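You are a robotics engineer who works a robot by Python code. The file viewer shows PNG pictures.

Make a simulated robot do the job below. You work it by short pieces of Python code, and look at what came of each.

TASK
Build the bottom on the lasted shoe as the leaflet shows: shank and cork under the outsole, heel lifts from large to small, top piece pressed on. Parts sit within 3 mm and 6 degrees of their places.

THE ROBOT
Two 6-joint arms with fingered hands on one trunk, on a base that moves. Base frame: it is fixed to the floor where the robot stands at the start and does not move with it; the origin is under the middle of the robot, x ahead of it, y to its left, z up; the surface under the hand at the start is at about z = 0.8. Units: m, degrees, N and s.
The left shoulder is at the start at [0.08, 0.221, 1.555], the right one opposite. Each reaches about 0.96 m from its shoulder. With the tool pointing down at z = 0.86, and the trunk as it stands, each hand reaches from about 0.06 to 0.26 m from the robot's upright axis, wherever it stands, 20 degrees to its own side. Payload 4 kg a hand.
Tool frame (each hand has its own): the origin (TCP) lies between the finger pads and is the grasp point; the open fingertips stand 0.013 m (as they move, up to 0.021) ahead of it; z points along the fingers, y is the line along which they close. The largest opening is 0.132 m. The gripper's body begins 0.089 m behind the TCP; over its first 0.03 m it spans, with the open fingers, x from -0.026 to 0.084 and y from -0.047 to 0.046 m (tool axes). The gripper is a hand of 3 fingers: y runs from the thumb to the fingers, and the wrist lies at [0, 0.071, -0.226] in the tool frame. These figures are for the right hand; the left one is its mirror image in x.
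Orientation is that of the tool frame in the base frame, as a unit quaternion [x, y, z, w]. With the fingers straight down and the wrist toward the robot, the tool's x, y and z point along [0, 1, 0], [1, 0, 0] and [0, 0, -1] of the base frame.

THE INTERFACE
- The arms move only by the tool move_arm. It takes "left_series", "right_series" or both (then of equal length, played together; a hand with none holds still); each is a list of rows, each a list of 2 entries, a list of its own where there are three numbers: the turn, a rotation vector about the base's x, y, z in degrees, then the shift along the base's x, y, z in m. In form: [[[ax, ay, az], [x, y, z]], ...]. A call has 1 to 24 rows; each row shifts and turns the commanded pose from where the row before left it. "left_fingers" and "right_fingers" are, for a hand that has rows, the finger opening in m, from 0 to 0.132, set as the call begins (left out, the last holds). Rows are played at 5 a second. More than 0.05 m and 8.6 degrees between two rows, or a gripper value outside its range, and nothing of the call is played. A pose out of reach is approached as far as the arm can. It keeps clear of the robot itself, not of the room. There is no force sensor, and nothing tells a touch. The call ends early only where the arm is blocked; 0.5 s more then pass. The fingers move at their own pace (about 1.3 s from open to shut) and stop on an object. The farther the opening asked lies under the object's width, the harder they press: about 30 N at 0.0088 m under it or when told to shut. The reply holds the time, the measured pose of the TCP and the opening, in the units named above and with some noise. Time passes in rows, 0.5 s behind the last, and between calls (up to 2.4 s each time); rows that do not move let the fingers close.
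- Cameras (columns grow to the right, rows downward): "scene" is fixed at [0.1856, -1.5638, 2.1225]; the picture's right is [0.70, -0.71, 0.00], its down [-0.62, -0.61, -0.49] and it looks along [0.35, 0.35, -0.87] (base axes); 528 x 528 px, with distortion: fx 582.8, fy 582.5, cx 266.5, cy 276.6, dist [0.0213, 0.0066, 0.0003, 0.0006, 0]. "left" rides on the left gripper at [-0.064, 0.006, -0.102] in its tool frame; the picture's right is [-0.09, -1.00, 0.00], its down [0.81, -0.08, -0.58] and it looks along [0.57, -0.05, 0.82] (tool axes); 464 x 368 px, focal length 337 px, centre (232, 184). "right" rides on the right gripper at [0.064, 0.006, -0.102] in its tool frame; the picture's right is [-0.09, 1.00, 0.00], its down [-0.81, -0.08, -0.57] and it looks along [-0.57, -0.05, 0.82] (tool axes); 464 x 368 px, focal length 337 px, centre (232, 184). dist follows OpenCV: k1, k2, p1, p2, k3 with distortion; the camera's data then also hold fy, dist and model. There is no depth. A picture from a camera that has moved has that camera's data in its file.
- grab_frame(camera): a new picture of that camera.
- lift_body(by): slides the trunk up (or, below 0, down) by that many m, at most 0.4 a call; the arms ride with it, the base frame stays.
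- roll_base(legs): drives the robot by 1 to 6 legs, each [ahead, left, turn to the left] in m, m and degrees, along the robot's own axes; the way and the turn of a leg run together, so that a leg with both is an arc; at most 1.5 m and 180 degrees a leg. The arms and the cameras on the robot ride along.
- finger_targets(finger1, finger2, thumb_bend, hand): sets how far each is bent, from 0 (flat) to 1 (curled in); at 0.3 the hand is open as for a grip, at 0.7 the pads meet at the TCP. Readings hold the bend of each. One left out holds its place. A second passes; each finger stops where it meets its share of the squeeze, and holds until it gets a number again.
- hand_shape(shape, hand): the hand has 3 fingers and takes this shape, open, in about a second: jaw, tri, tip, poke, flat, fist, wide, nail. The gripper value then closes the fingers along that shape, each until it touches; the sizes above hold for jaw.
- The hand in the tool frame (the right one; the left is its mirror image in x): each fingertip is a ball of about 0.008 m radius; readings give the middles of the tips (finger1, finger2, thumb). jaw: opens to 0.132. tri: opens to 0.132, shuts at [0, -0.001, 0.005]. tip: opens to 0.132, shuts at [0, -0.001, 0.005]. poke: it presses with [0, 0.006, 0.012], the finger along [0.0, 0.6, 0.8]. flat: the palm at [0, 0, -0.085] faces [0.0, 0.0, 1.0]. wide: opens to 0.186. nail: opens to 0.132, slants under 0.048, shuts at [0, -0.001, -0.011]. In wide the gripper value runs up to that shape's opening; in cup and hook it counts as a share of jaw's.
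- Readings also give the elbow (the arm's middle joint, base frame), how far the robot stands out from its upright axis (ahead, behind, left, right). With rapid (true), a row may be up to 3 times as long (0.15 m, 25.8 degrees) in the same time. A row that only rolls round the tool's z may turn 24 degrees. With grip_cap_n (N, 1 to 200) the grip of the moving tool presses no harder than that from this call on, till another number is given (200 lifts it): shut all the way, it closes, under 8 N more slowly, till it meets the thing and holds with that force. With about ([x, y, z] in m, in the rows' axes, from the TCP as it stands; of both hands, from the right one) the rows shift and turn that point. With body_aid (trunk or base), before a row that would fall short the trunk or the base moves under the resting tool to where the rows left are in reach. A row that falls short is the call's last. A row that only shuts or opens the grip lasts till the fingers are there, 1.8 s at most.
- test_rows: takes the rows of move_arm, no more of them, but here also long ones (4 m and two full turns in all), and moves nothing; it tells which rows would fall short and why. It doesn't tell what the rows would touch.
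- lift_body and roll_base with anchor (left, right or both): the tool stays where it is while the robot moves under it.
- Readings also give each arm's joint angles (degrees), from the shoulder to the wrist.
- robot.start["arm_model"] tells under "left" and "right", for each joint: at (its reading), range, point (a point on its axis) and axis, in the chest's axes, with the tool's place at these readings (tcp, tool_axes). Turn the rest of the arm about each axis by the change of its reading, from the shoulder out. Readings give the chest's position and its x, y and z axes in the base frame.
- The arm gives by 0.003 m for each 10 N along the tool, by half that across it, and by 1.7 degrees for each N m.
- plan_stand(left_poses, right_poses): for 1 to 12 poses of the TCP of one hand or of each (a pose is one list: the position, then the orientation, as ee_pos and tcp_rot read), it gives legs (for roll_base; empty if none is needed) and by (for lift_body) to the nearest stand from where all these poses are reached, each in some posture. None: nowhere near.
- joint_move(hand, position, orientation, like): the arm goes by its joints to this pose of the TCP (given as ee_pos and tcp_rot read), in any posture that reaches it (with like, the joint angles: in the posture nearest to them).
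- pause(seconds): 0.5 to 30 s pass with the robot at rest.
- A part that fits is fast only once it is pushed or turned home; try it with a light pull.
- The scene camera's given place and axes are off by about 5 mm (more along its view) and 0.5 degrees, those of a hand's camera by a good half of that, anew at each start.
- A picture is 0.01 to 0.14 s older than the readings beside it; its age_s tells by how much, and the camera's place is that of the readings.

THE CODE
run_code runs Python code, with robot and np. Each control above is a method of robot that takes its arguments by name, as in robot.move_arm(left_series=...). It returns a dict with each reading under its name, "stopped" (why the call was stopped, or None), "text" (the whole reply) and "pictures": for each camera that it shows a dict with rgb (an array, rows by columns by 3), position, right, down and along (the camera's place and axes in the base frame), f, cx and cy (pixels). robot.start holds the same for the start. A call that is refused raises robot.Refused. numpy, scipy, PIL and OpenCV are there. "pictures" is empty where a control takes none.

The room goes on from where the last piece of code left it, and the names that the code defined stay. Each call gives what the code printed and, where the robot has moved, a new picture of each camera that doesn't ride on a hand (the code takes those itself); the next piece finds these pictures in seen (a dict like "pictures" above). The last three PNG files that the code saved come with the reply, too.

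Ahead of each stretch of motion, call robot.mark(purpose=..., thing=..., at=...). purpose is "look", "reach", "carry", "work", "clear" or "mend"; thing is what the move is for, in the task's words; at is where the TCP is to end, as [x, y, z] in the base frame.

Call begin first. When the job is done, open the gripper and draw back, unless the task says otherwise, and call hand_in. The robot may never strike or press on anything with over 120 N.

Request:
begin()

```text
The code runs in /workdir/runs/start0.
clock: 0.0
left_ee_pos: [0.3706, 0.2199, 0.9456]
left_tcp_rot: [0.686, 0.684, 0.175, 0.175]
left_grip_width: 0.132
left_shape: jaw
left_bend: [0.3, 0.3, 0.3]
left_fingertips: [[-0.0116, 0.0743, 0.005], [0.0128, 0.0741, 0.0047], [-0.0006, -0.0752, 0.0036]]
left_joint angles: [-0.1, -21.5, 0.0, 115.3, 0.0, -105.0, 0.0]
left_elbow: [-0.0218, 0.22, 1.1947]
right_ee_pos: [0.5689, -0.401, 0.9426]
right_tcp_rot: [0.707, 0.707, 0.0, -0.002]
right_grip_width: 0.132
right_shape: jaw
right_bend: [0.3, 0.3, 0.3]
right_fingertips: [[0.0118, 0.074, 0.0054], [-0.0119, 0.0728, 0.0052], [0.0, -0.0746, 0.0038]]
right_joint angles: [17.7, 37.7, 0.0, 39.7, -12.5, -115.4, -19.2]
right_elbow: [0.3282, -0.3002, 1.2822]
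trunk travel left (down, up): [-0.808, 0.032]
robot x, y, heading: [-0.0012, 0.0009, -0.2]
stands out: [0.702, 0.29, 0.292, 0.449]
chest position: [0.0028, -0.0016, 1.5547]
chest axes: [[1.0, 0.0, -0.002], [0.0, 1.0, 0.0005], [0.002, -0.0005, 1.0]]
at 0 s; pictures: scene
```

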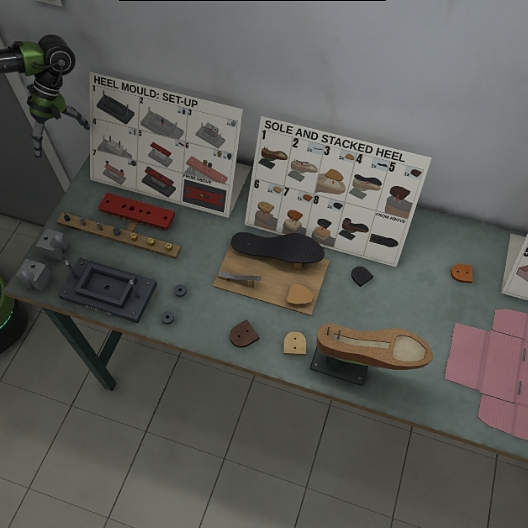

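```python
from PIL import Image
import cv2, json
print(robot.start.keys())
for k,v in robot.start.items():
    if k not in ('pictures','text'): print(k, v)
P={}
for c in ['scene','left','right']:
    r=robot.grab_frame(camera=c)
    print(r.keys())
    p=r['pictures'][c]
    P[c]=p
    print({k:v for k,v in p.items() if k!='rgb'})
im=Image.fromarray(P['scene']['rgb'])
im.resize((1584,1584),Image.LANCZOS).save('scene.png')
Image.fromarray(P['left']['rgb']).resize((928,736),Image.LANCZOS).save('left.png')
Image.fromarray(P['right']['rgb']).resize((928,736),Image.LANCZOS).save('right.png')
```

```text
dict_keys(['stopped', 'text', 'clock', 'left_ee_pos', 'left_tcp_rot', 'left_grip_width', 'left_shape', 'left_bend', 'left_fingertips', 'left_joint angles', 'left_elbow', 'right_ee_pos', 'right_tcp_rot', 'right_grip_width', 'right_shape', 'right_bend', 'right_fingertips', 'right_joint angles', 'right_elbow', 'trunk travel left (down, up)', 'robot x, y, heading', 'stands out', 'chest position', 'chest axes', 'pictures', 'arm_model'])
stopped None
clock 0.0
left_ee_pos [0.3706, 0.2199, 0.9456]
left_tcp_rot [0.686, 0.684, 0.175, 0.175]
left_grip_width 0.132
left_shape jaw
left_bend [0.3, 0.3, 0.3]
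left_fingertips [[-0.0116, 0.0743, 0.005], [0.0128, 0.0741, 0.0047], [-0.0006, -0.0752, 0.0036]]
left_joint angles [-0.1, -21.5, 0.0, 115.3, 0.0, -105.0, 0.0]
left_elbow [-0.0218, 0.22, 1.1947]
right_ee_pos [0.5689, -0.401, 0.9426]
right_tcp_rot [0.707, 0.707, 0.0, -0.002]
right_grip_width 0.132
right_shape jaw
right_bend [0.3, 0.3, 0.3]
right_fingertips [[0.0118, 0.074, 0.0054], [-0.0119, 0.0728, 0.0052], [0.0, -0.0746, 0.0038]]
right_joint angles [17.7, 37.7, 0.0, 39.7, -12.5, -115.4, -19.2]
right_elbow [0.3282, -0.3002, 1.2822]
trunk travel left (down, up) [-0.808, 0.032]
robot x, y, heading [-0.0012, 0.0009, -0.2]
stands out [0.702, 0.29, 0.292, 0.449]
chest position [0.0028, -0.0016, 1.5547]
chest axes [[1.0, 0.0, -0.002], [0.0, 1.0, 0.0005], [0.002, -0.0005, 1.0]]
arm_model {'left': {'at': [-0.05, -21.52, 0.0, 115.28, -0.05, -104.96, 0.04], 'range': [[-107.0, 107.0], [-66.0, 124.0], [0.0, 0.0], [2.0, 147.0], [-164.0, 164.0], [-115.0, 115.0], [-172.0, 172.0]], 'point': [[0.0767, 0.2217, 0.1038], [0.0769, 0.2216, 0.0002], [0.0358, 0.2216, -0.1046], [-0.0247, 0.2216, -0.3628], [0.0871, 0.2214, -0.3933], [0.3191, 0.2212, -0.3776], [0.3057, 0.2213, -0.4463]], 'axis': [[-0.002, 0.0005, 1.0], [-0.001, -1.0, 0.0005], [0.0, 0.0, 0.0], [-0.001, -1.0, 0.0005], [-0.9977, 0.0009, -0.0675], [-0.0009, -1.0, -0.0003], [0.1923, -0.0005, 0.9813]], 'slides': [False, False, False, False, False, False, False], 'tcp': [0.3663, 0.2213, -0.6092], 'tool_axes': [[0.0002, 1.0, 0.0005], [0.8754, -0.0004, 0.4834], [0.4834, 0.0004, -0.8754]]}, 'right': {'at': [17.71, 37.69, 0.0, 39.69, -12.49, -115.43, -19.19], 'range': [[-107.0, 107.0], [-66.0, 124.0], [0.0, 0.0], [2.0, 147.0], [-164.0, 164.0], [-115.0, 115.0], [-172.0, 172.0]], 'point': [[0.0767, -0.22, 0.104], [0.0769, -0.22, 0.0004], [0.1426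, -0.241, -0.0885], [0.3244, -0.299, -0.2726], [0.4184, -0.329, -0.3334], [0.6346, -0.3981, -0.3837], [0.5898, -0.3981, -0.4375]], 'axis': [[0.002, -0.0005, -1.0], [-0.3042, -0.9526, -0.0001], [0.0, 0.0, 0.0], [-0.3042, -0.9526, -0.0001], [0.93, -0.297, -0.2166], [-0.2524, -0.9443, 0.2111], [-0.6406, -0.0004, -0.7678]], 'slides': [False, False, False, False, False, False, False], 'tcp': [0.5646, -0.3982, -0.6095], 'tool_axes': [[0.0, 1.0, -0.0005], [1.0, 0.0, 0.0028], [0.0028, -0.0005, -1.0]]}}
dict_keys(['stopped', 'text', 'taken', 'pictures'])
{'position': array([ 0.1856, -1.5638,  2.1225]), 'right': array([ 0.6992, -0.7149,  0.    ]), 'down': array([-0.6218, -0.6081, -0.4936]), 'along': array([ 0.3529,  0.3451, -0.8697]), 'f': 582.8, 'cx': 266.5, 'cy': 276.6, 'fy': 582.5, 'dist': array([0.0213, 0.0066, 0.0003, 0.0006, 0.    ]), 'model': 'radial', 'age_s': 0.118}
dict_keys(['stopped', 'text', 'taken', 'pictures'])
{'position': array([0.3267, 0.1563, 1.037 ]), 'right': array([-0.8737, -0.092 , -0.4777]), 'down': array([-0.3426,  0.8136,  0.4698]), 'along': array([ 0.3454,  0.5741, -0.7423]), 'f': 337.4, 'cx': 232.0, 'cy': 184.0, 'age_s': 0.13}
dict_keys(['stopped', 'text', 'taken', 'pictures'])
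{'position': array([ 0.5749, -0.3353,  1.0438]), 'right': array([ 9.958e-01, -9.170e-02, -5.000e-04]), 'down': array([-0.0747, -0.8146,  0.5752]), 'along': array([-0.0531, -0.5727, -0.818 ]), 'f': 337.4, 'cx': 232.0, 'cy': 184.0, 'age_s': 0.109}
at 0 s; pictures: scene.png, left.png, right.png
```

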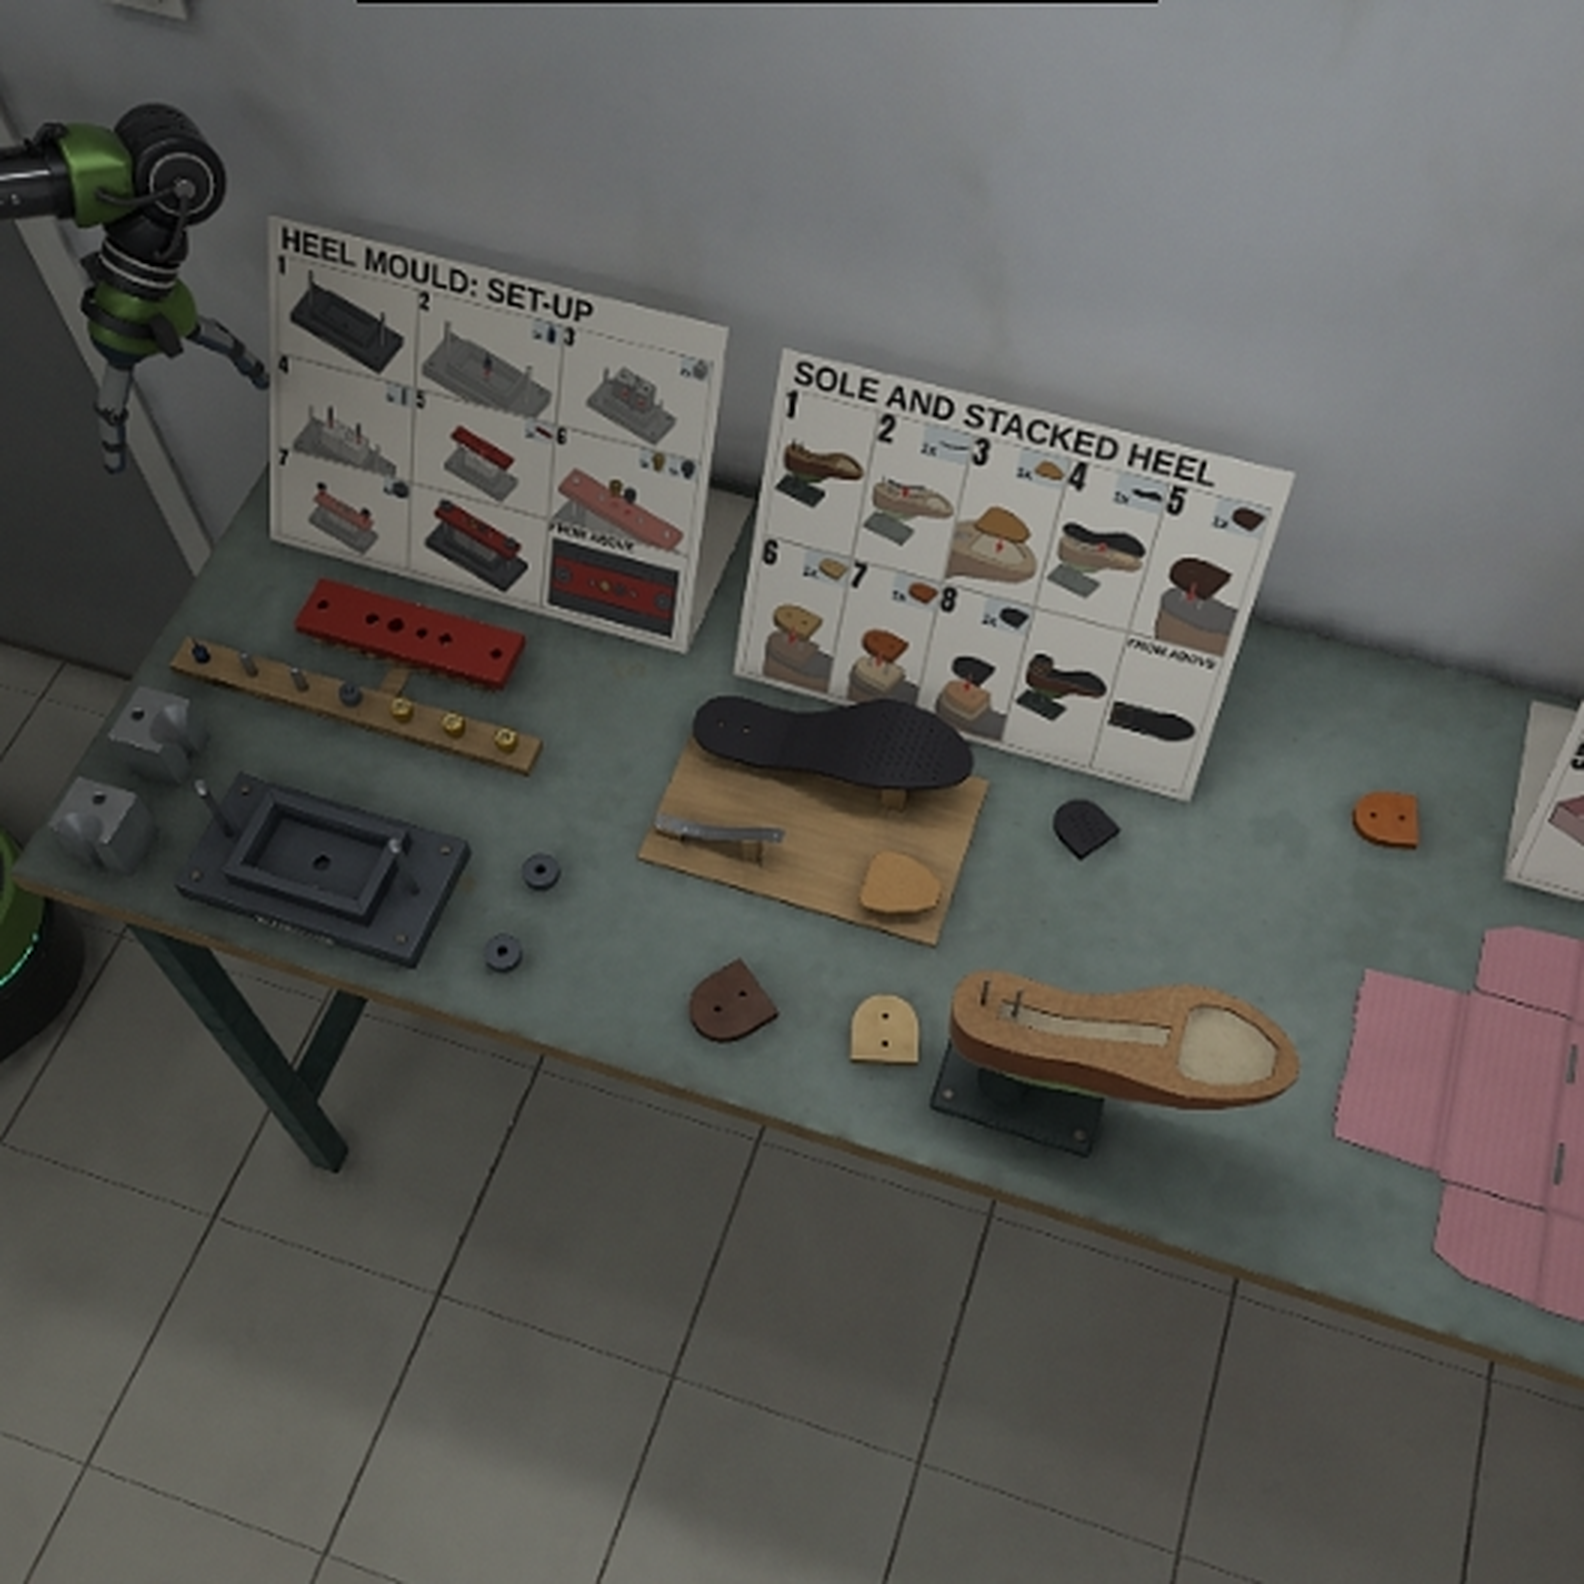

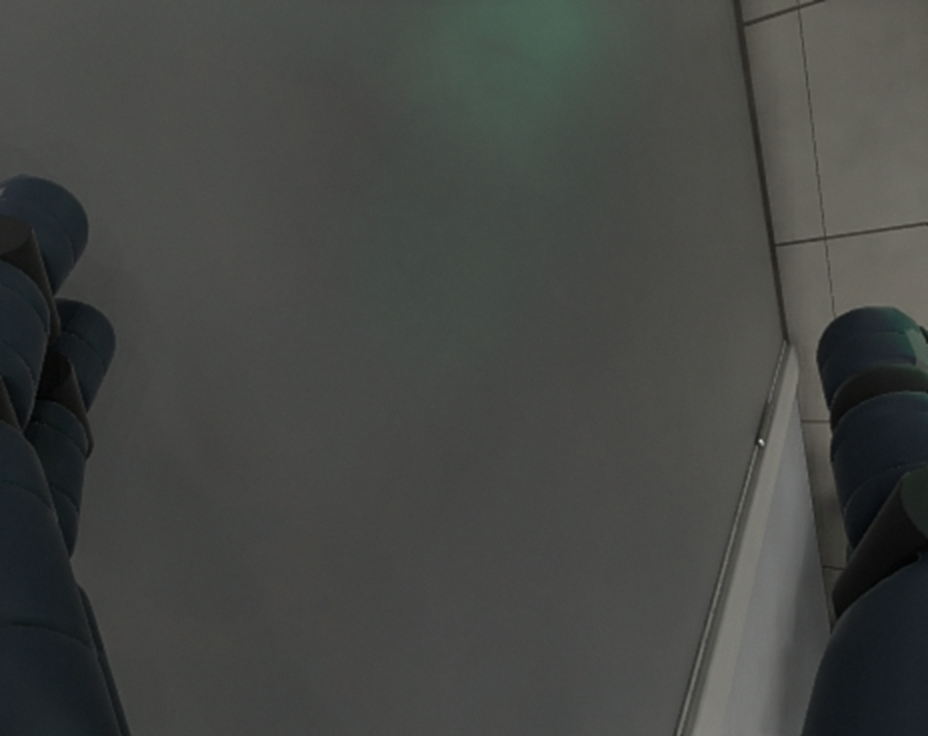

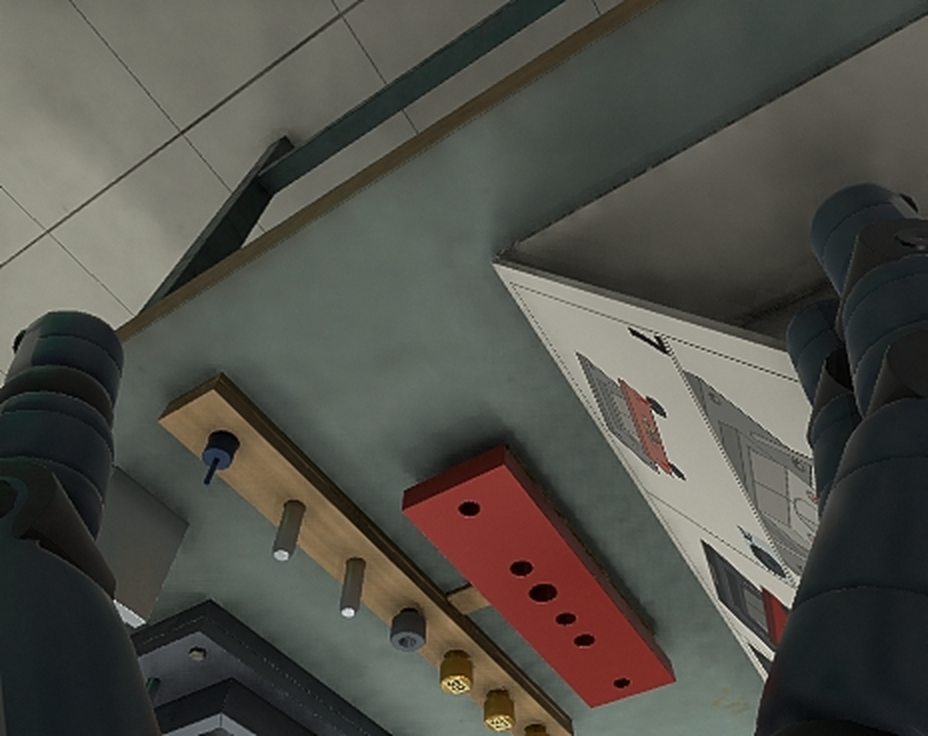

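```python
def avg(cam,n=8):
    ps=[robot.grab_frame(camera=cam)['pictures'][cam] for _ in range(n)]
    p=dict(ps[-1]); p['rgb']=np.mean([q['rgb'].astype(float) for q in ps],0)
    print('std',np.std([q['rgb'].astype(float) for q in ps],0).mean())
    return p
S0=avg('scene',16)
def crop(p,box,scale,name,gain=1.0,grid=0):
    a=np.clip(p['rgb']*gain,0,255).astype(np.uint8)
    x0,y0,x1,y1=box
    im=cv2.resize(a[y0:y1,x0:x1],None,fx=scale,fy=scale,interpolation=cv2.INTER_CUBIC)
    if grid:
        for x in range((x0//grid+1)*grid,x1,grid):
            X=int((x-x0+.5)*scale); cv2.line(im,(X,0),(X,8),(255,255,0),1); cv2.putText(im,str(x),(X-12,20),0,.4,(255,255,0),1)
        for y in range((y0//grid+1)*grid,y1,grid):
            Y=int((y-y0+.5)*scale); cv2.line(im,(0,Y),(8,Y),(255,255,0),1); cv2.putText(im,str(y),(10,Y+4),0,.4,(255,255,0),1)
    Image.fromarray(im).save(name)
def ray(p,u,v):
    if 'dist' in p:
        K=np.array([[p['f'],0,p['cx']],[0,p.get('fy',p['f']),p['cy']],[0,0,1]])
        x,y=cv2.undistortPoints(np.array([[[u,v]]],float),K,np.array(p['dist']))[0,0]
    else:
        x,y=(u-p['cx'])/p['f'],(v-p['cy'])/p['f']
    d=p['along']+x*p['right']+y*p['down']
    return d/np.linalg.norm(d)
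def onz(p,u,v,z):
    d=ray(p,u,v); return p['position']+d*(z-p['position'][2])/d[2]
def proj(p,X):
    X=np.atleast_2d(X)-p['position']
    x=X@p['right']/(X@p['along']); y=X@p['down']/(X@p['along'])
    if 'dist' in p:
        k1,k2,p1,p2,k3=p['dist']; r2=x*x+y*y; s=1+k1*r2+k2*r2*r2+k3*r2**3
        x,y=x*s+2*p1*x*y+p2*(r2+2*x*x), y*s+p1*(r2+2*y*y)+2*p2*x*y
    return np.stack([p['f']*x+p['cx'],p.get('fy',p['f'])*y+p['cy']],1)
crop(S0,(235,105,440,275),7,'a.png',1.4)
crop(S0,(205,220,445,395),6,'b.png',1.5,20)
for n,(u,v) in dict(edgeL=(7,292),edgeR=(527,452),brown=(244,333),tan=(295,343),black=(362,276),orange=(462,273),cork=(300,294),shank=(240,277),sole=(277,247),standA=(311,368),standB=(363,384),backL=(88,163),backR=(500,228), legfoot=(112,388), leaf1=(245,225), leaf2=(396,267)).items():
    print(n,onz(S0,u,v,0.8).round(3))
print(onz(S0,112,388,0))
```

```text
std 0.7282025885981547
edgeL [ 0.225 -0.595  0.8  ]
edgeR [ 0.806 -1.764  0.8  ]
brown [ 0.569 -1.111  0.8  ]
tan [ 0.637 -1.22   0.8  ]
black [ 0.898 -1.216  0.8  ]
orange [ 1.087 -1.396  0.8  ]
cork [ 0.746 -1.136  0.8  ]
shank [ 0.673 -0.99   0.8  ]
sole [ 0.807 -0.995  0.8  ]
standA [ 0.617 -1.291  0.8  ]
standB [ 0.673 -1.405  0.8  ]
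backL [ 0.63  -0.398  0.8  ]
backR [ 1.276 -1.387  0.8  ]
legfoot [ 0.253 -0.99   0.8  ]
leaf1 [ 0.798 -0.883  0.8  ]
leaf2 [ 0.981 -1.262  0.8  ]
[ 0.2940525  -0.64283755  0.        ]
at 0 s; pictures: a.png, b.png
```

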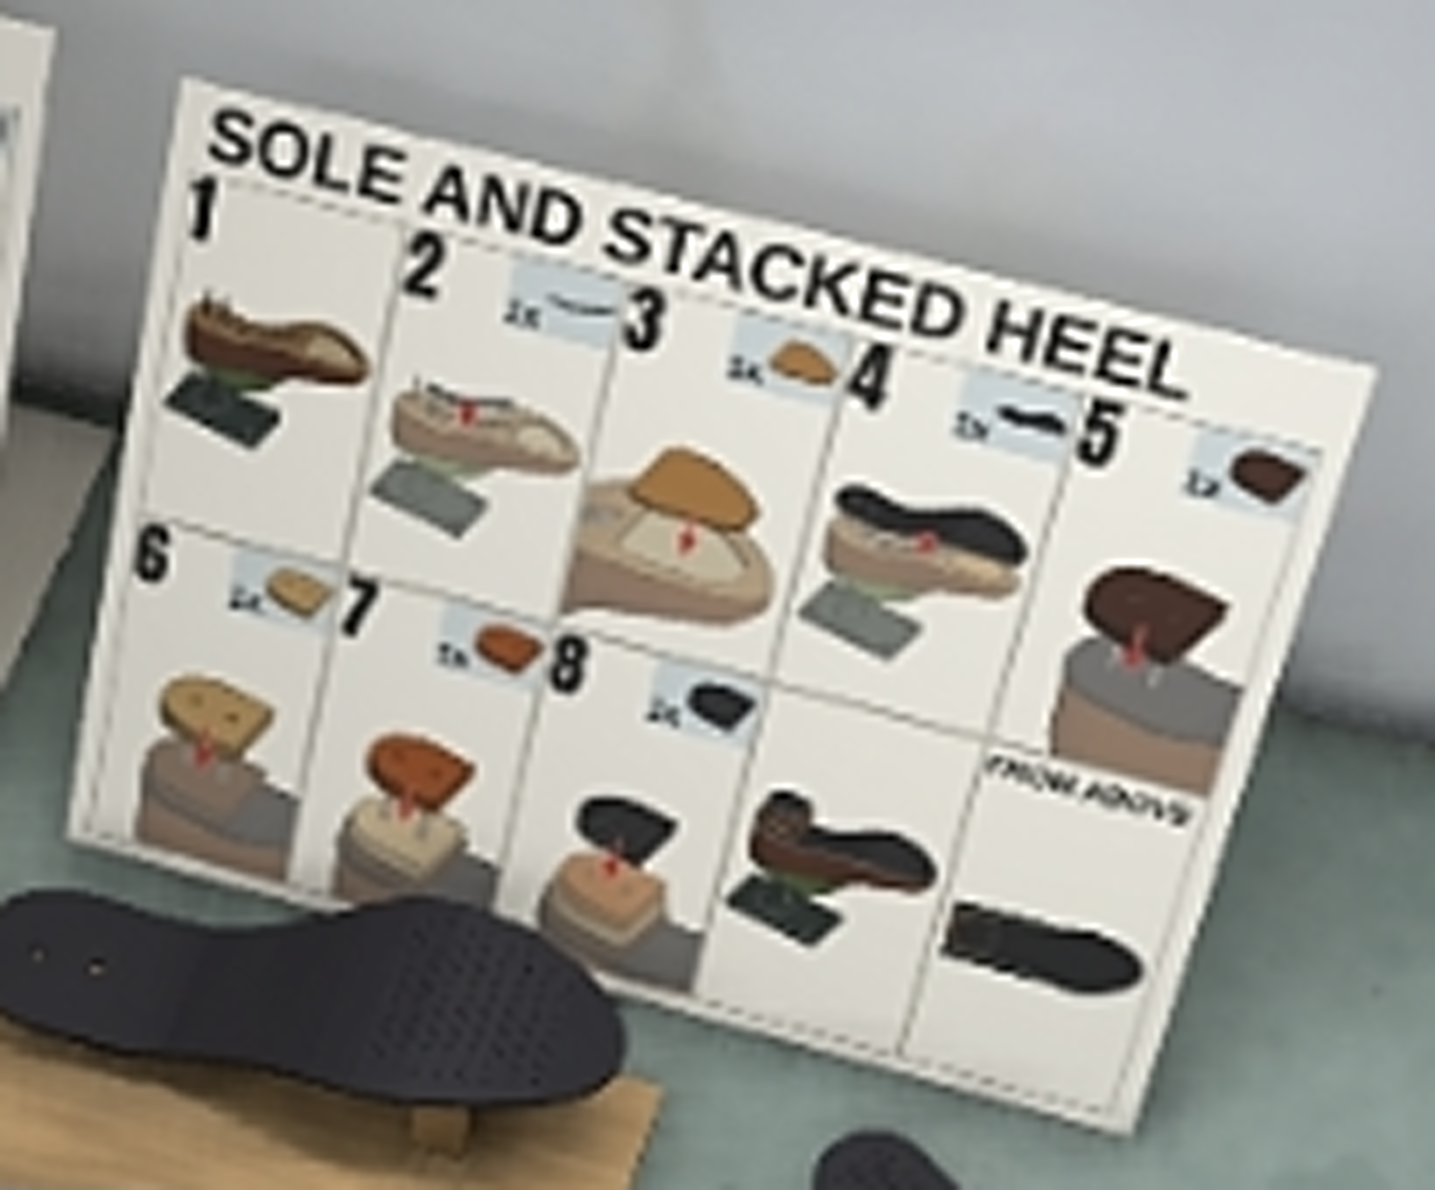

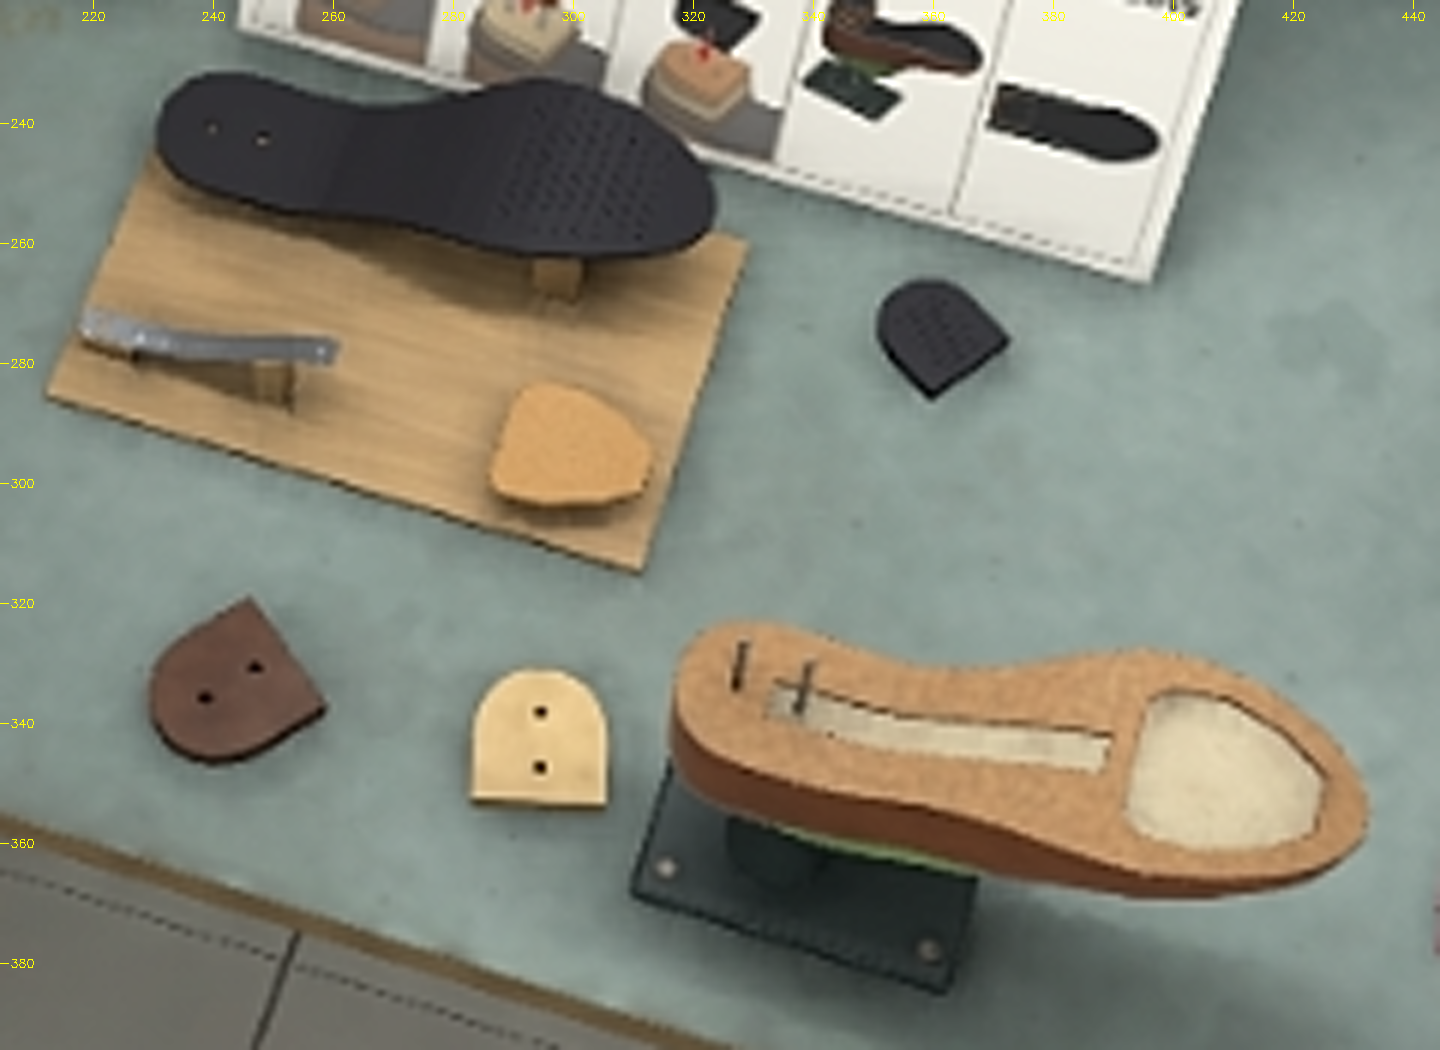

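```python
from scipy.spatial.transform import Rotation as Rot
from scipy.optimize import least_squares
np.set_printoptions(precision=4,suppress=True,linewidth=160)
def bpx(X,Y): return (205+X/6-.5,220+Y/6-.5)
a=onz(S0,*bpx(0,815),0.8); b=onz(S0,527,449.5,0.8); c=onz(S0,*bpx(700,1040),0.8)
print(a,b,c, np.degrees(np.arctan2(*(a-b)[[1,0]]))-90, np.degrees(np.arctan2(*(a-c)[[1,0]]))-90)
TH=np.radians(26.4); e1=np.array([np.cos(TH),np.sin(TH),0]); e2=np.array([-np.sin(TH),np.cos(TH),0]); RT=np.stack([e1,e2,[0,0,1]],1)
def T(p): return np.asarray(p)@RT
for n,(X,Y,z) in dict(edge1=(0,815,.8),edge2=(700,1040,.8),plA=(632,888,.808),plB=(945,990,.808),plC=(977,880,.808),plD=(668,765,.808),bolt1=(667,868,.81),bolt2=(929,949,.81),
   brown_h1=(205,697,.807),brown_h2=(255,667,.807),brown_c1=(250,597,.807),brown_c2=(326,706,.807),tan_h1=(540,712,.807),tan_h2=(540,767,.807),tan_c1=(471,799,.807),tan_c2=(606,803,.807),
   blk_c1=(932,398,.806),blk_c2=(1009,340,.806),boardA=(47,395,.805),boardB=(641,570,.805),boardC=(748,243,.805),
   leafBL=(235,22,.8),leafBR=(1152,283,.8)).items():
    print(n,T(onz(S0,*bpx(X,Y),z)))
for z in (.88,.9,.92,.94,.96):
    print(z,[T(onz(S0,*bpx(X,Y),z))[:2] for X,Y in ((736,690),(800,714),(1108,755),(1368,810))])
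crop(S0,(430,245,500,300),12,'a.png',1.5,10)
crop(S0,(0,0,264,330),5,'b.png',1.6,20)
```

```text
[ 0.4604 -1.085   0.8   ] [ 0.8108 -1.7607  0.8   ] [ 0.5879 -1.3494  0.8   ] 27.410004965953576 25.751631275047586
edge1 [-0.0701 -1.1766  0.8   ]
edge2 [-0.0734 -1.47    0.8   ]
plA [-0.0244 -1.4281  0.808 ]
plB [-0.0271 -1.5557  0.808 ]
plC [ 0.0212 -1.5573  0.808 ]
plD [ 0.0306 -1.4276  0.808 ]
bolt1 [-0.0128 -1.4391  0.81  ]
bolt2 [-0.0134 -1.5458  0.81  ]
brown_h1 [ 0.0015 -1.2395  0.807 ]
brown_h2 [ 0.0205 -1.2546  0.807 ]
brown_c1 [ 0.0499 -1.2423  0.807 ]
brown_c2 [ 0.013  -1.2878  0.807 ]
tan_h1 [ 0.0374 -1.3717  0.807 ]
tan_h2 [ 0.0142 -1.3786  0.807 ]
tan_c1 [-0.0076 -1.3561  0.807 ]
tan_c2 [ 0.0075 -1.4082  0.807 ]
blk_c1 [ 0.2297 -1.4896  0.806 ]
blk_c2 [ 0.2679 -1.5146  0.806 ]
boardA [ 0.1145 -1.1279  0.805 ]
boardB [ 0.1129 -1.3932  0.805 ]
boardC [ 0.2813 -1.3945  0.805 ]
leafBL [ 0.3265 -1.1398  0.8   ]
leafBR [ 0.319  -1.5678  0.8   ]
0.88 [array([ 0.0382, -1.4472]), array([ 0.0361, -1.4733]), array([ 0.056 , -1.5894]), array([ 0.0643, -1.6874])]
0.9 [array([ 0.029 , -1.4478]), array([ 0.027 , -1.4734]), array([ 0.0466, -1.5877]), array([ 0.0548, -1.6842])]
0.92 [array([ 0.0199, -1.4484]), array([ 0.0179, -1.4736]), array([ 0.0371, -1.586 ]), array([ 0.0452, -1.6809])]
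0.94 [array([ 0.0108, -1.449 ]), array([ 0.0088, -1.4738]), array([ 0.0277, -1.5843]), array([ 0.0357, -1.6776])]
0.96 [array([ 0.0017, -1.4496]), array([-0.0003, -1.4739]), array([ 0.0183, -1.5825]), array([ 0.0261, -1.6743])]
at 0 s; pictures: a.png, b.png
```

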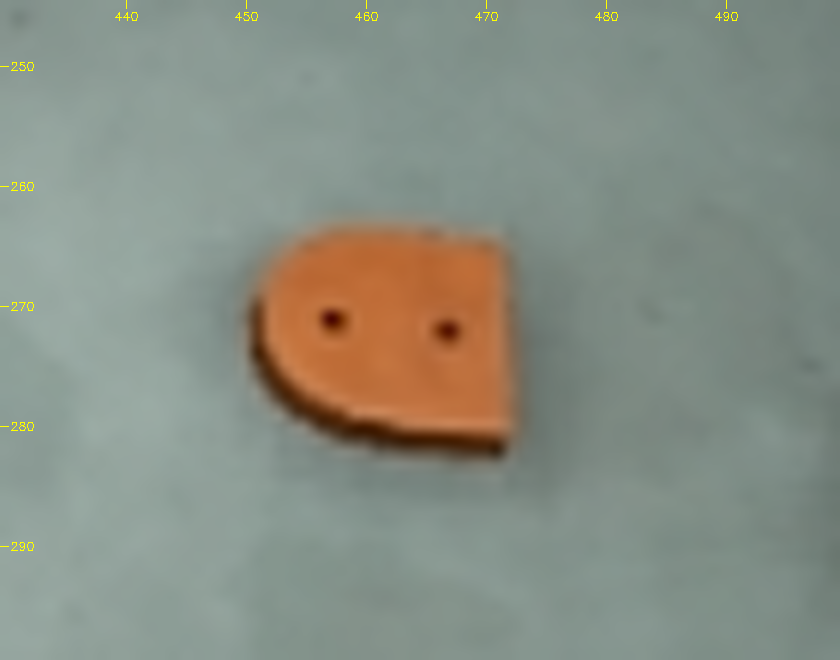

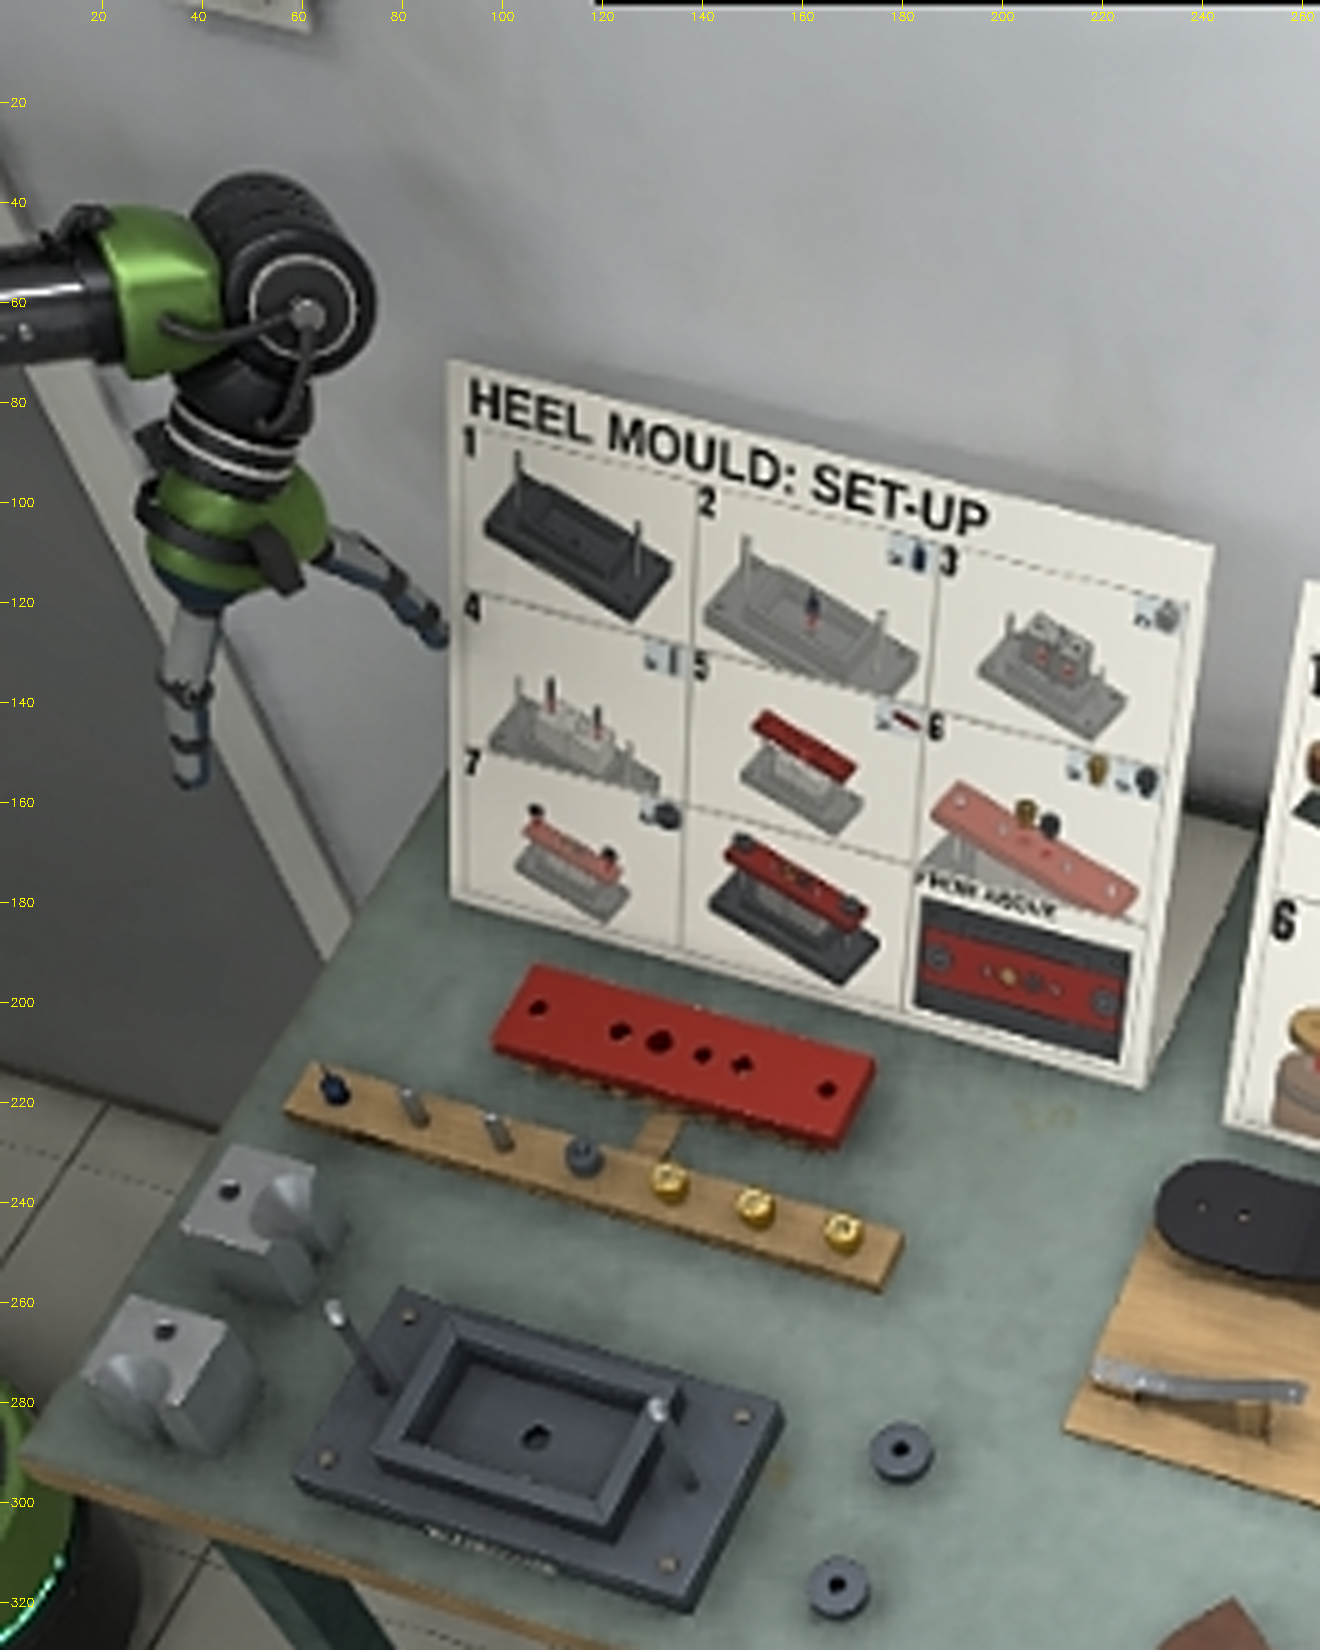

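```python
TH=np.radians(26.0); e1=np.array([np.cos(TH),np.sin(TH),0]); e2=np.array([-np.sin(TH),np.cos(TH),0]); RT=np.stack([e1,e2,[0,0,1]],1)
AM=robot.start['arm_model']
def fk(hand,q,pts=False):
    m=AM[hand]; R=np.eye(3); t=np.zeros(3); out=[]
    for i in range(7):
        p=np.array(m['point'][i]); out.append(R@p+t)
        if i==2: continue
        ax=np.array(m['axis'][i]); ax=ax/np.linalg.norm(ax)
        Ri=Rot.from_rotvec(ax*np.radians(q[i]-m['at'][i])).as_matrix()
        t=R@(p-Ri@p)+t; R=R@Ri
    P_=R@np.array(m['tcp'])+t; A=R@np.array(m['tool_axes']).T
    return (P_,A,out) if pts else (P_,A)
IDX=[0,1,3,4,5,6]
def ik(hand,p,A,q0):
    def f(x):
        q=np.zeros(7); q[IDX]=x; P_,A_=fk(hand,q)
        return np.r_[(P_-p)*10,Rot.from_matrix(A_@A.T).as_rotvec()]
    s=least_squares(f,np.array(q0,float)[IDX],x_scale=57.,max_nfev=60)
    q=np.zeros(7); q[IDX]=s.x
    rg=np.array(AM[hand]['range'])[IDX]
    return q,np.linalg.norm(s.fun),np.min(np.minimum(s.x-rg[:,0],rg[:,1]-s.x))
def Rdown(yaw):
    # tool y at heading yaw (deg), z down
    c,s=np.cos(np.radians(yaw)),np.sin(np.radians(yaw))
    y=np.array([c,s,0]); z=np.array([0,0,-1.]); return np.stack([np.cross(y,z),y,z],1)
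for n,(X,Y,z) in dict(brown_h1=(205,697,.807),brown_h2=(255,667,.807),tan_h1=(540,712,.807),tan_h2=(540,767,.807),blk_c1=(932,398,.806),blk_c2=(1009,340,.806),blk_r=(897,292,.806),
  shank1=(82,323,.83),shank2=(338,351,.83),cork1=(502,435,.825),cork2=(652,470,.825),sole_h1=(213,129,.85),sole_h2=(263,140,.85),sole_toe=(716,205,.84),pin1=(736,690,.925),pin2=(800,714,.922),toe=(1368,810,.91)).items():
    print(n,T(onz(S0,*bpx(X,Y),z)))
print('orange',T(onz(S0,457.1,271.1,.807)),T(onz(S0,466.8,272,.807)))
for yaw in (0,60,90,120,180,240,270,300):
  for dz in (-.55,-.45):
    print(yaw,dz,[ (lambda r:(r[0][IDX].round(0).tolist(),round(r[1],2)))(ik('right',np.array([x,-.2,dz]),Rdown(yaw),[0,20,0,70,0,-80,((-yaw+180)%360-180)*-1*0])) for x in (.45,.7)])
```

```text
brown_h1 [ 0.0101 -1.2394  0.807 ]
brown_h2 [ 0.0292 -1.2544  0.807 ]
tan_h1 [ 0.0469 -1.3714  0.807 ]
tan_h2 [ 0.0239 -1.3784  0.807 ]
blk_c1 [ 0.2401 -1.488   0.806 ]
blk_c2 [ 0.2785 -1.5127  0.806 ]
blk_r [ 0.2867 -1.4609  0.806 ]
shank1 [ 0.1477 -1.1355  0.83  ]
shank2 [ 0.1691 -1.2434  0.83  ]
cork1 [ 0.155  -1.3209  0.825 ]
cork2 [ 0.1589 -1.3853  0.825 ]
sole_h1 [ 0.2461 -1.1605  0.85  ]
sole_h2 [ 0.2476 -1.1829  0.85  ]
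sole_toe [ 0.2836 -1.3769  0.84  ]
pin1 [ 0.0277 -1.4484  0.925 ]
pin2 [ 0.0272 -1.4735  0.922 ]
toe [ 0.0618 -1.6821  0.91  ]
orange [ 0.3618 -1.7172  0.807 ] [ 0.367  -1.7414  0.807 ]
0 -0.55 [([-3.0, 10.0, 93.0, 3.0, -143.0, 4.0], np.float64(0.0)), ([-2.0, 58.0, 12.0, 1.0, -101.0, 2.0], np.float64(0.18))]
0 -0.45 [([-3.0, 14.0, 105.0, 5.0, -159.0, 6.0], np.float64(0.0)), ([-2.0, 66.0, 12.0, 1.0, -117.0, 2.0], np.float64(0.03))]
60 -0.55 [([-11.0, 6.0, 98.0, -37.0, -126.0, -65.0], np.float64(0.0)), ([-7.0, 58.0, 12.0, -31.0, -92.0, -48.0], np.float64(0.07))]
60 -0.45 [([-11.0, 10.0, 110.0, -47.0, -139.0, -80.0], np.float64(0.0)), ([-7.0, 52.0, 40.0, -34.0, -114.0, -61.0], np.float64(0.0))]
90 -0.55 [([-14.0, 1.0, 104.0, -42.0, -110.0, -89.0], np.float64(0.0)), ([-8.0, 47.0, 33.0, -39.0, -88.0, -77.0], np.float64(0.0))]
90 -0.45 [([-14.0, 5.0, 116.0, -47.0, -122.0, -102.0], np.float64(0.0)), ([-8.0, 44.0, 56.0, -41.0, -103.0, -90.0], np.float64(0.0))]
120 -0.55 [([-14.0, -5.0, 110.0, -38.0, -91.0, -112.0], np.float64(0.0)), ([-8.0, 36.0, 53.0, -38.0, -75.0, -107.0], np.float64(0.0))]
120 -0.45 [([-14.0, -0.0, 122.0, -40.0, -105.0, -123.0], np.float64(0.0)), ([-8.0, 36.0, 69.0, -37.0, -88.0, -117.0], np.float64(0.0))]
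180 -0.55 [([-4.0, -12.0, 116.0, -3.0, -65.0, -176.0], np.float64(0.0)), ([-2.0, 28.0, 67.0, -2.0, -55.0, -177.0], np.float64(0.0))]
180 -0.45 [([-4.0, -7.0, 129.0, -2.0, -83.0, -177.0], np.float64(0.0)), ([-2.0, 30.0, 80.0, -1.0, -70.0, -178.0], np.float64(0.0))]
240 -0.55 [([7.0, -6.0, 111.0, 36.0, -87.0, 117.0], np.float64(0.0)), ([4.0, 35.0, 54.0, 37.0, -73.0, 110.0], np.float64(0.0))]
240 -0.45 [([7.0, -1.0, 123.0, 37.0, -101.0, 128.0], np.float64(0.0)), ([4.0, 36.0, 70.0, 35.0, -87.0, 120.0], np.float64(0.0))]
270 -0.55 [([8.0, -0.0, 105.0, 42.0, -106.0, 94.0], np.float64(0.0)), ([5.0, 45.0, 37.0, 40.0, -87.0, 81.0], np.float64(0.0))]
270 -0.45 [([8.0, 4.0, 117.0, 46.0, -118.0, 106.0], np.float64(0.0)), ([5.0, 43.0, 58.0, 41.0, -101.0, 93.0], np.float64(0.0))]
300 -0.55 [([6.0, 5.0, 99.0, 39.0, -123.0, 70.0], np.float64(0.0)), ([3.0, 58.0, 12.0, 32.0, -91.0, 51.0], np.float64(0.06))]
300 -0.45 [([6.0, 9.0, 111.0, 48.0, -135.0, 85.0], np.float64(0.0)), ([4.0, 51.0, 42.0, 36.0, -113.0, 65.0], np.float64(0.0))]
at 0 s; pictures: none, as the robot has not moved
```

```python
m=AM['right']
P0,A0,pts0=fk('right',np.zeros(7),True)
print(P0,A0,np.array(pts0))
def axes0(hand):
    m=AM[hand]; R=np.eye(3); out=[]
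    for i in range(7):
        ax=np.array(m['axis'][i]); out.append(R@ax)
        if i==2: continue
        R=R@Rot.from_rotvec(ax/np.linalg.norm(ax)*np.radians(-m['at'][i])).as_matrix()
    return np.array(out)
print(axes0('right'))
print(A0.T@(pts0[5]-P0))
```

```text
[ 0.1696 -0.2205 -0.9346] [[-0.0001  0.7648  0.6443]
 [ 1.      0.0004 -0.0003]
 [-0.0005  0.6443 -0.7648]] [[ 0.0767 -0.22    0.104 ]
 [ 0.0769 -0.22    0.0004]
 [ 0.0771 -0.2201 -0.1121]
 [ 0.1155 -0.2202 -0.3745]
 [ 0.0778 -0.2202 -0.484 ]
 [ 0.0782 -0.2204 -0.7165]
 [ 0.0784 -0.2204 -0.7865]]
[[ 0.002  -0.0005 -1.    ]
 [-0.     -1.      0.0005]
 [ 0.      0.      0.    ]
 [-0.     -1.      0.0005]
 [ 0.0019 -0.0006 -1.    ]
 [ 0.0001 -1.      0.0006]
 [ 0.0019 -0.0006 -0.9999]]
[-0.      0.0706 -0.2256]
at 0 s; pictures: none, as the robot has not moved
```

```python
L1=np.hypot(.0386,.3749); a1=np.arctan2(.0386,.3749); L2=np.hypot(.0373,.342); a2=np.arctan2(-.0373,.342)
def Ry(a): c,s=np.cos(a),np.sin(a); return np.array([[c,0,s],[0,1,0],[-s,0,c]])
def Rz(a): c,s=np.cos(a),np.sin(a); return np.array([[c,-s,0],[s,c,0],[0,0,1]])
def aik(p,A):
    # right arm, chest axes
    W=p+A@np.array([0,.0706,-.2256])-np.array([.0769,-.22,0])
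    az=np.arctan2(W[1],W[0]); r=np.hypot(W[0],W[1]); d=np.hypot(r,W[2])
    if d>L1+L2-1e-3: return None
    g=np.arccos((d*d-L1*L1-L2*L2)/(2*L1*L2))
    ph=np.arctan2(r,-W[2])-np.arctan2(L2*np.sin(g),L1+L2*np.cos(g))
    q2=ph-a1; q4=g+a1-a2
    M=(Rz(az)@Ry(-(q2+q4))).T@A@A0.T   # = Rz(-q5)Ry(-q6)Rz(-q7)
    b=np.arccos(np.clip(M[2,2],-1,1)); a=np.arctan2(M[1,2],M[0,2]); c=np.arctan2(M[2,1],-M[2,0])
    return np.degrees([-az,q2,q4,-a,-b,-c])
print(aik(np.array([.45,-.2,-.55]),Rdown(120)))
RG=np.array(AM['right']['range'])[IDX]
def marg(q):
    if q is None: return -99
    lo=RG[:,0].copy(); lo[2]=22
    return np.min(np.minimum(q-lo,RG[:,1]-q))
for dz in (-.76,-.7,-.62,-.55,-.45):
    for r in (.25,.3,.35,.4,.5,.6,.7):
        print(dz,r,''.join('#' if marg(aik(np.array([.077+r,-.22,dz]),Rdown(y)))>3 else '.' for y in range(0,360,5)))
```

```text
[ -13.5069   -4.754   109.7409  -38.1741  -91.2369 -112.1073]
-0.76 0.25 ####################################.###################################
-0.76 0.3 ####################################.###################################
-0.76 0.35 ####################################.###################################
-0.76 0.4 ####################################.###################################
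-0.76 0.5 .......................#############.#############......................
-0.76 0.6 ........................................................................
-0.76 0.7 ........................................................................
-0.7 0.25 ..........##########################.##########################.........
-0.7 0.3 .........##########################...##########################........
-0.7 0.35 ........###########################...###########################.......
-0.7 0.4 ......#############################...#############################.....
-0.7 0.5 .............######################...######################............
-0.7 0.6 ................................####.####...............................
-0.7 0.7 ........................................................................
-0.62 0.25 ...............####################...####################..............
-0.62 0.3 ...............####################...####################..............
-0.62 0.35 ..............#####################...#####################.............
-0.62 0.4 .............######################...######################............
-0.62 0.5 ..........#########################...##########################........
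-0.62 0.6 ....................###############...###############...................
-0.62 0.7 ........................................................................
-0.55 0.25 ..................#################...#################.................
-0.55 0.3 ..................#################...#################.................
-0.55 0.35 .................##################...##################................
-0.55 0.4 .................##################...##################................
-0.55 0.5 ...............####################...####################..............
-0.55 0.6 ............#######################...#######################...........
-0.55 0.7 ...............................####...####..............................
-0.45 0.25 ......................#########...........#########.....................
-0.45 0.3 ......................#############...#############.....................
-0.45 0.35 ......................############.....############.....................
-0.45 0.4 .....................#############.....#############....................
-0.45 0.5 ...................###############.....###############..................
-0.45 0.6 ................##################.....##################...............
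-0.45 0.7 ......................#############...#############.....................
at 0 s; pictures: none, as the robot has not moved
```

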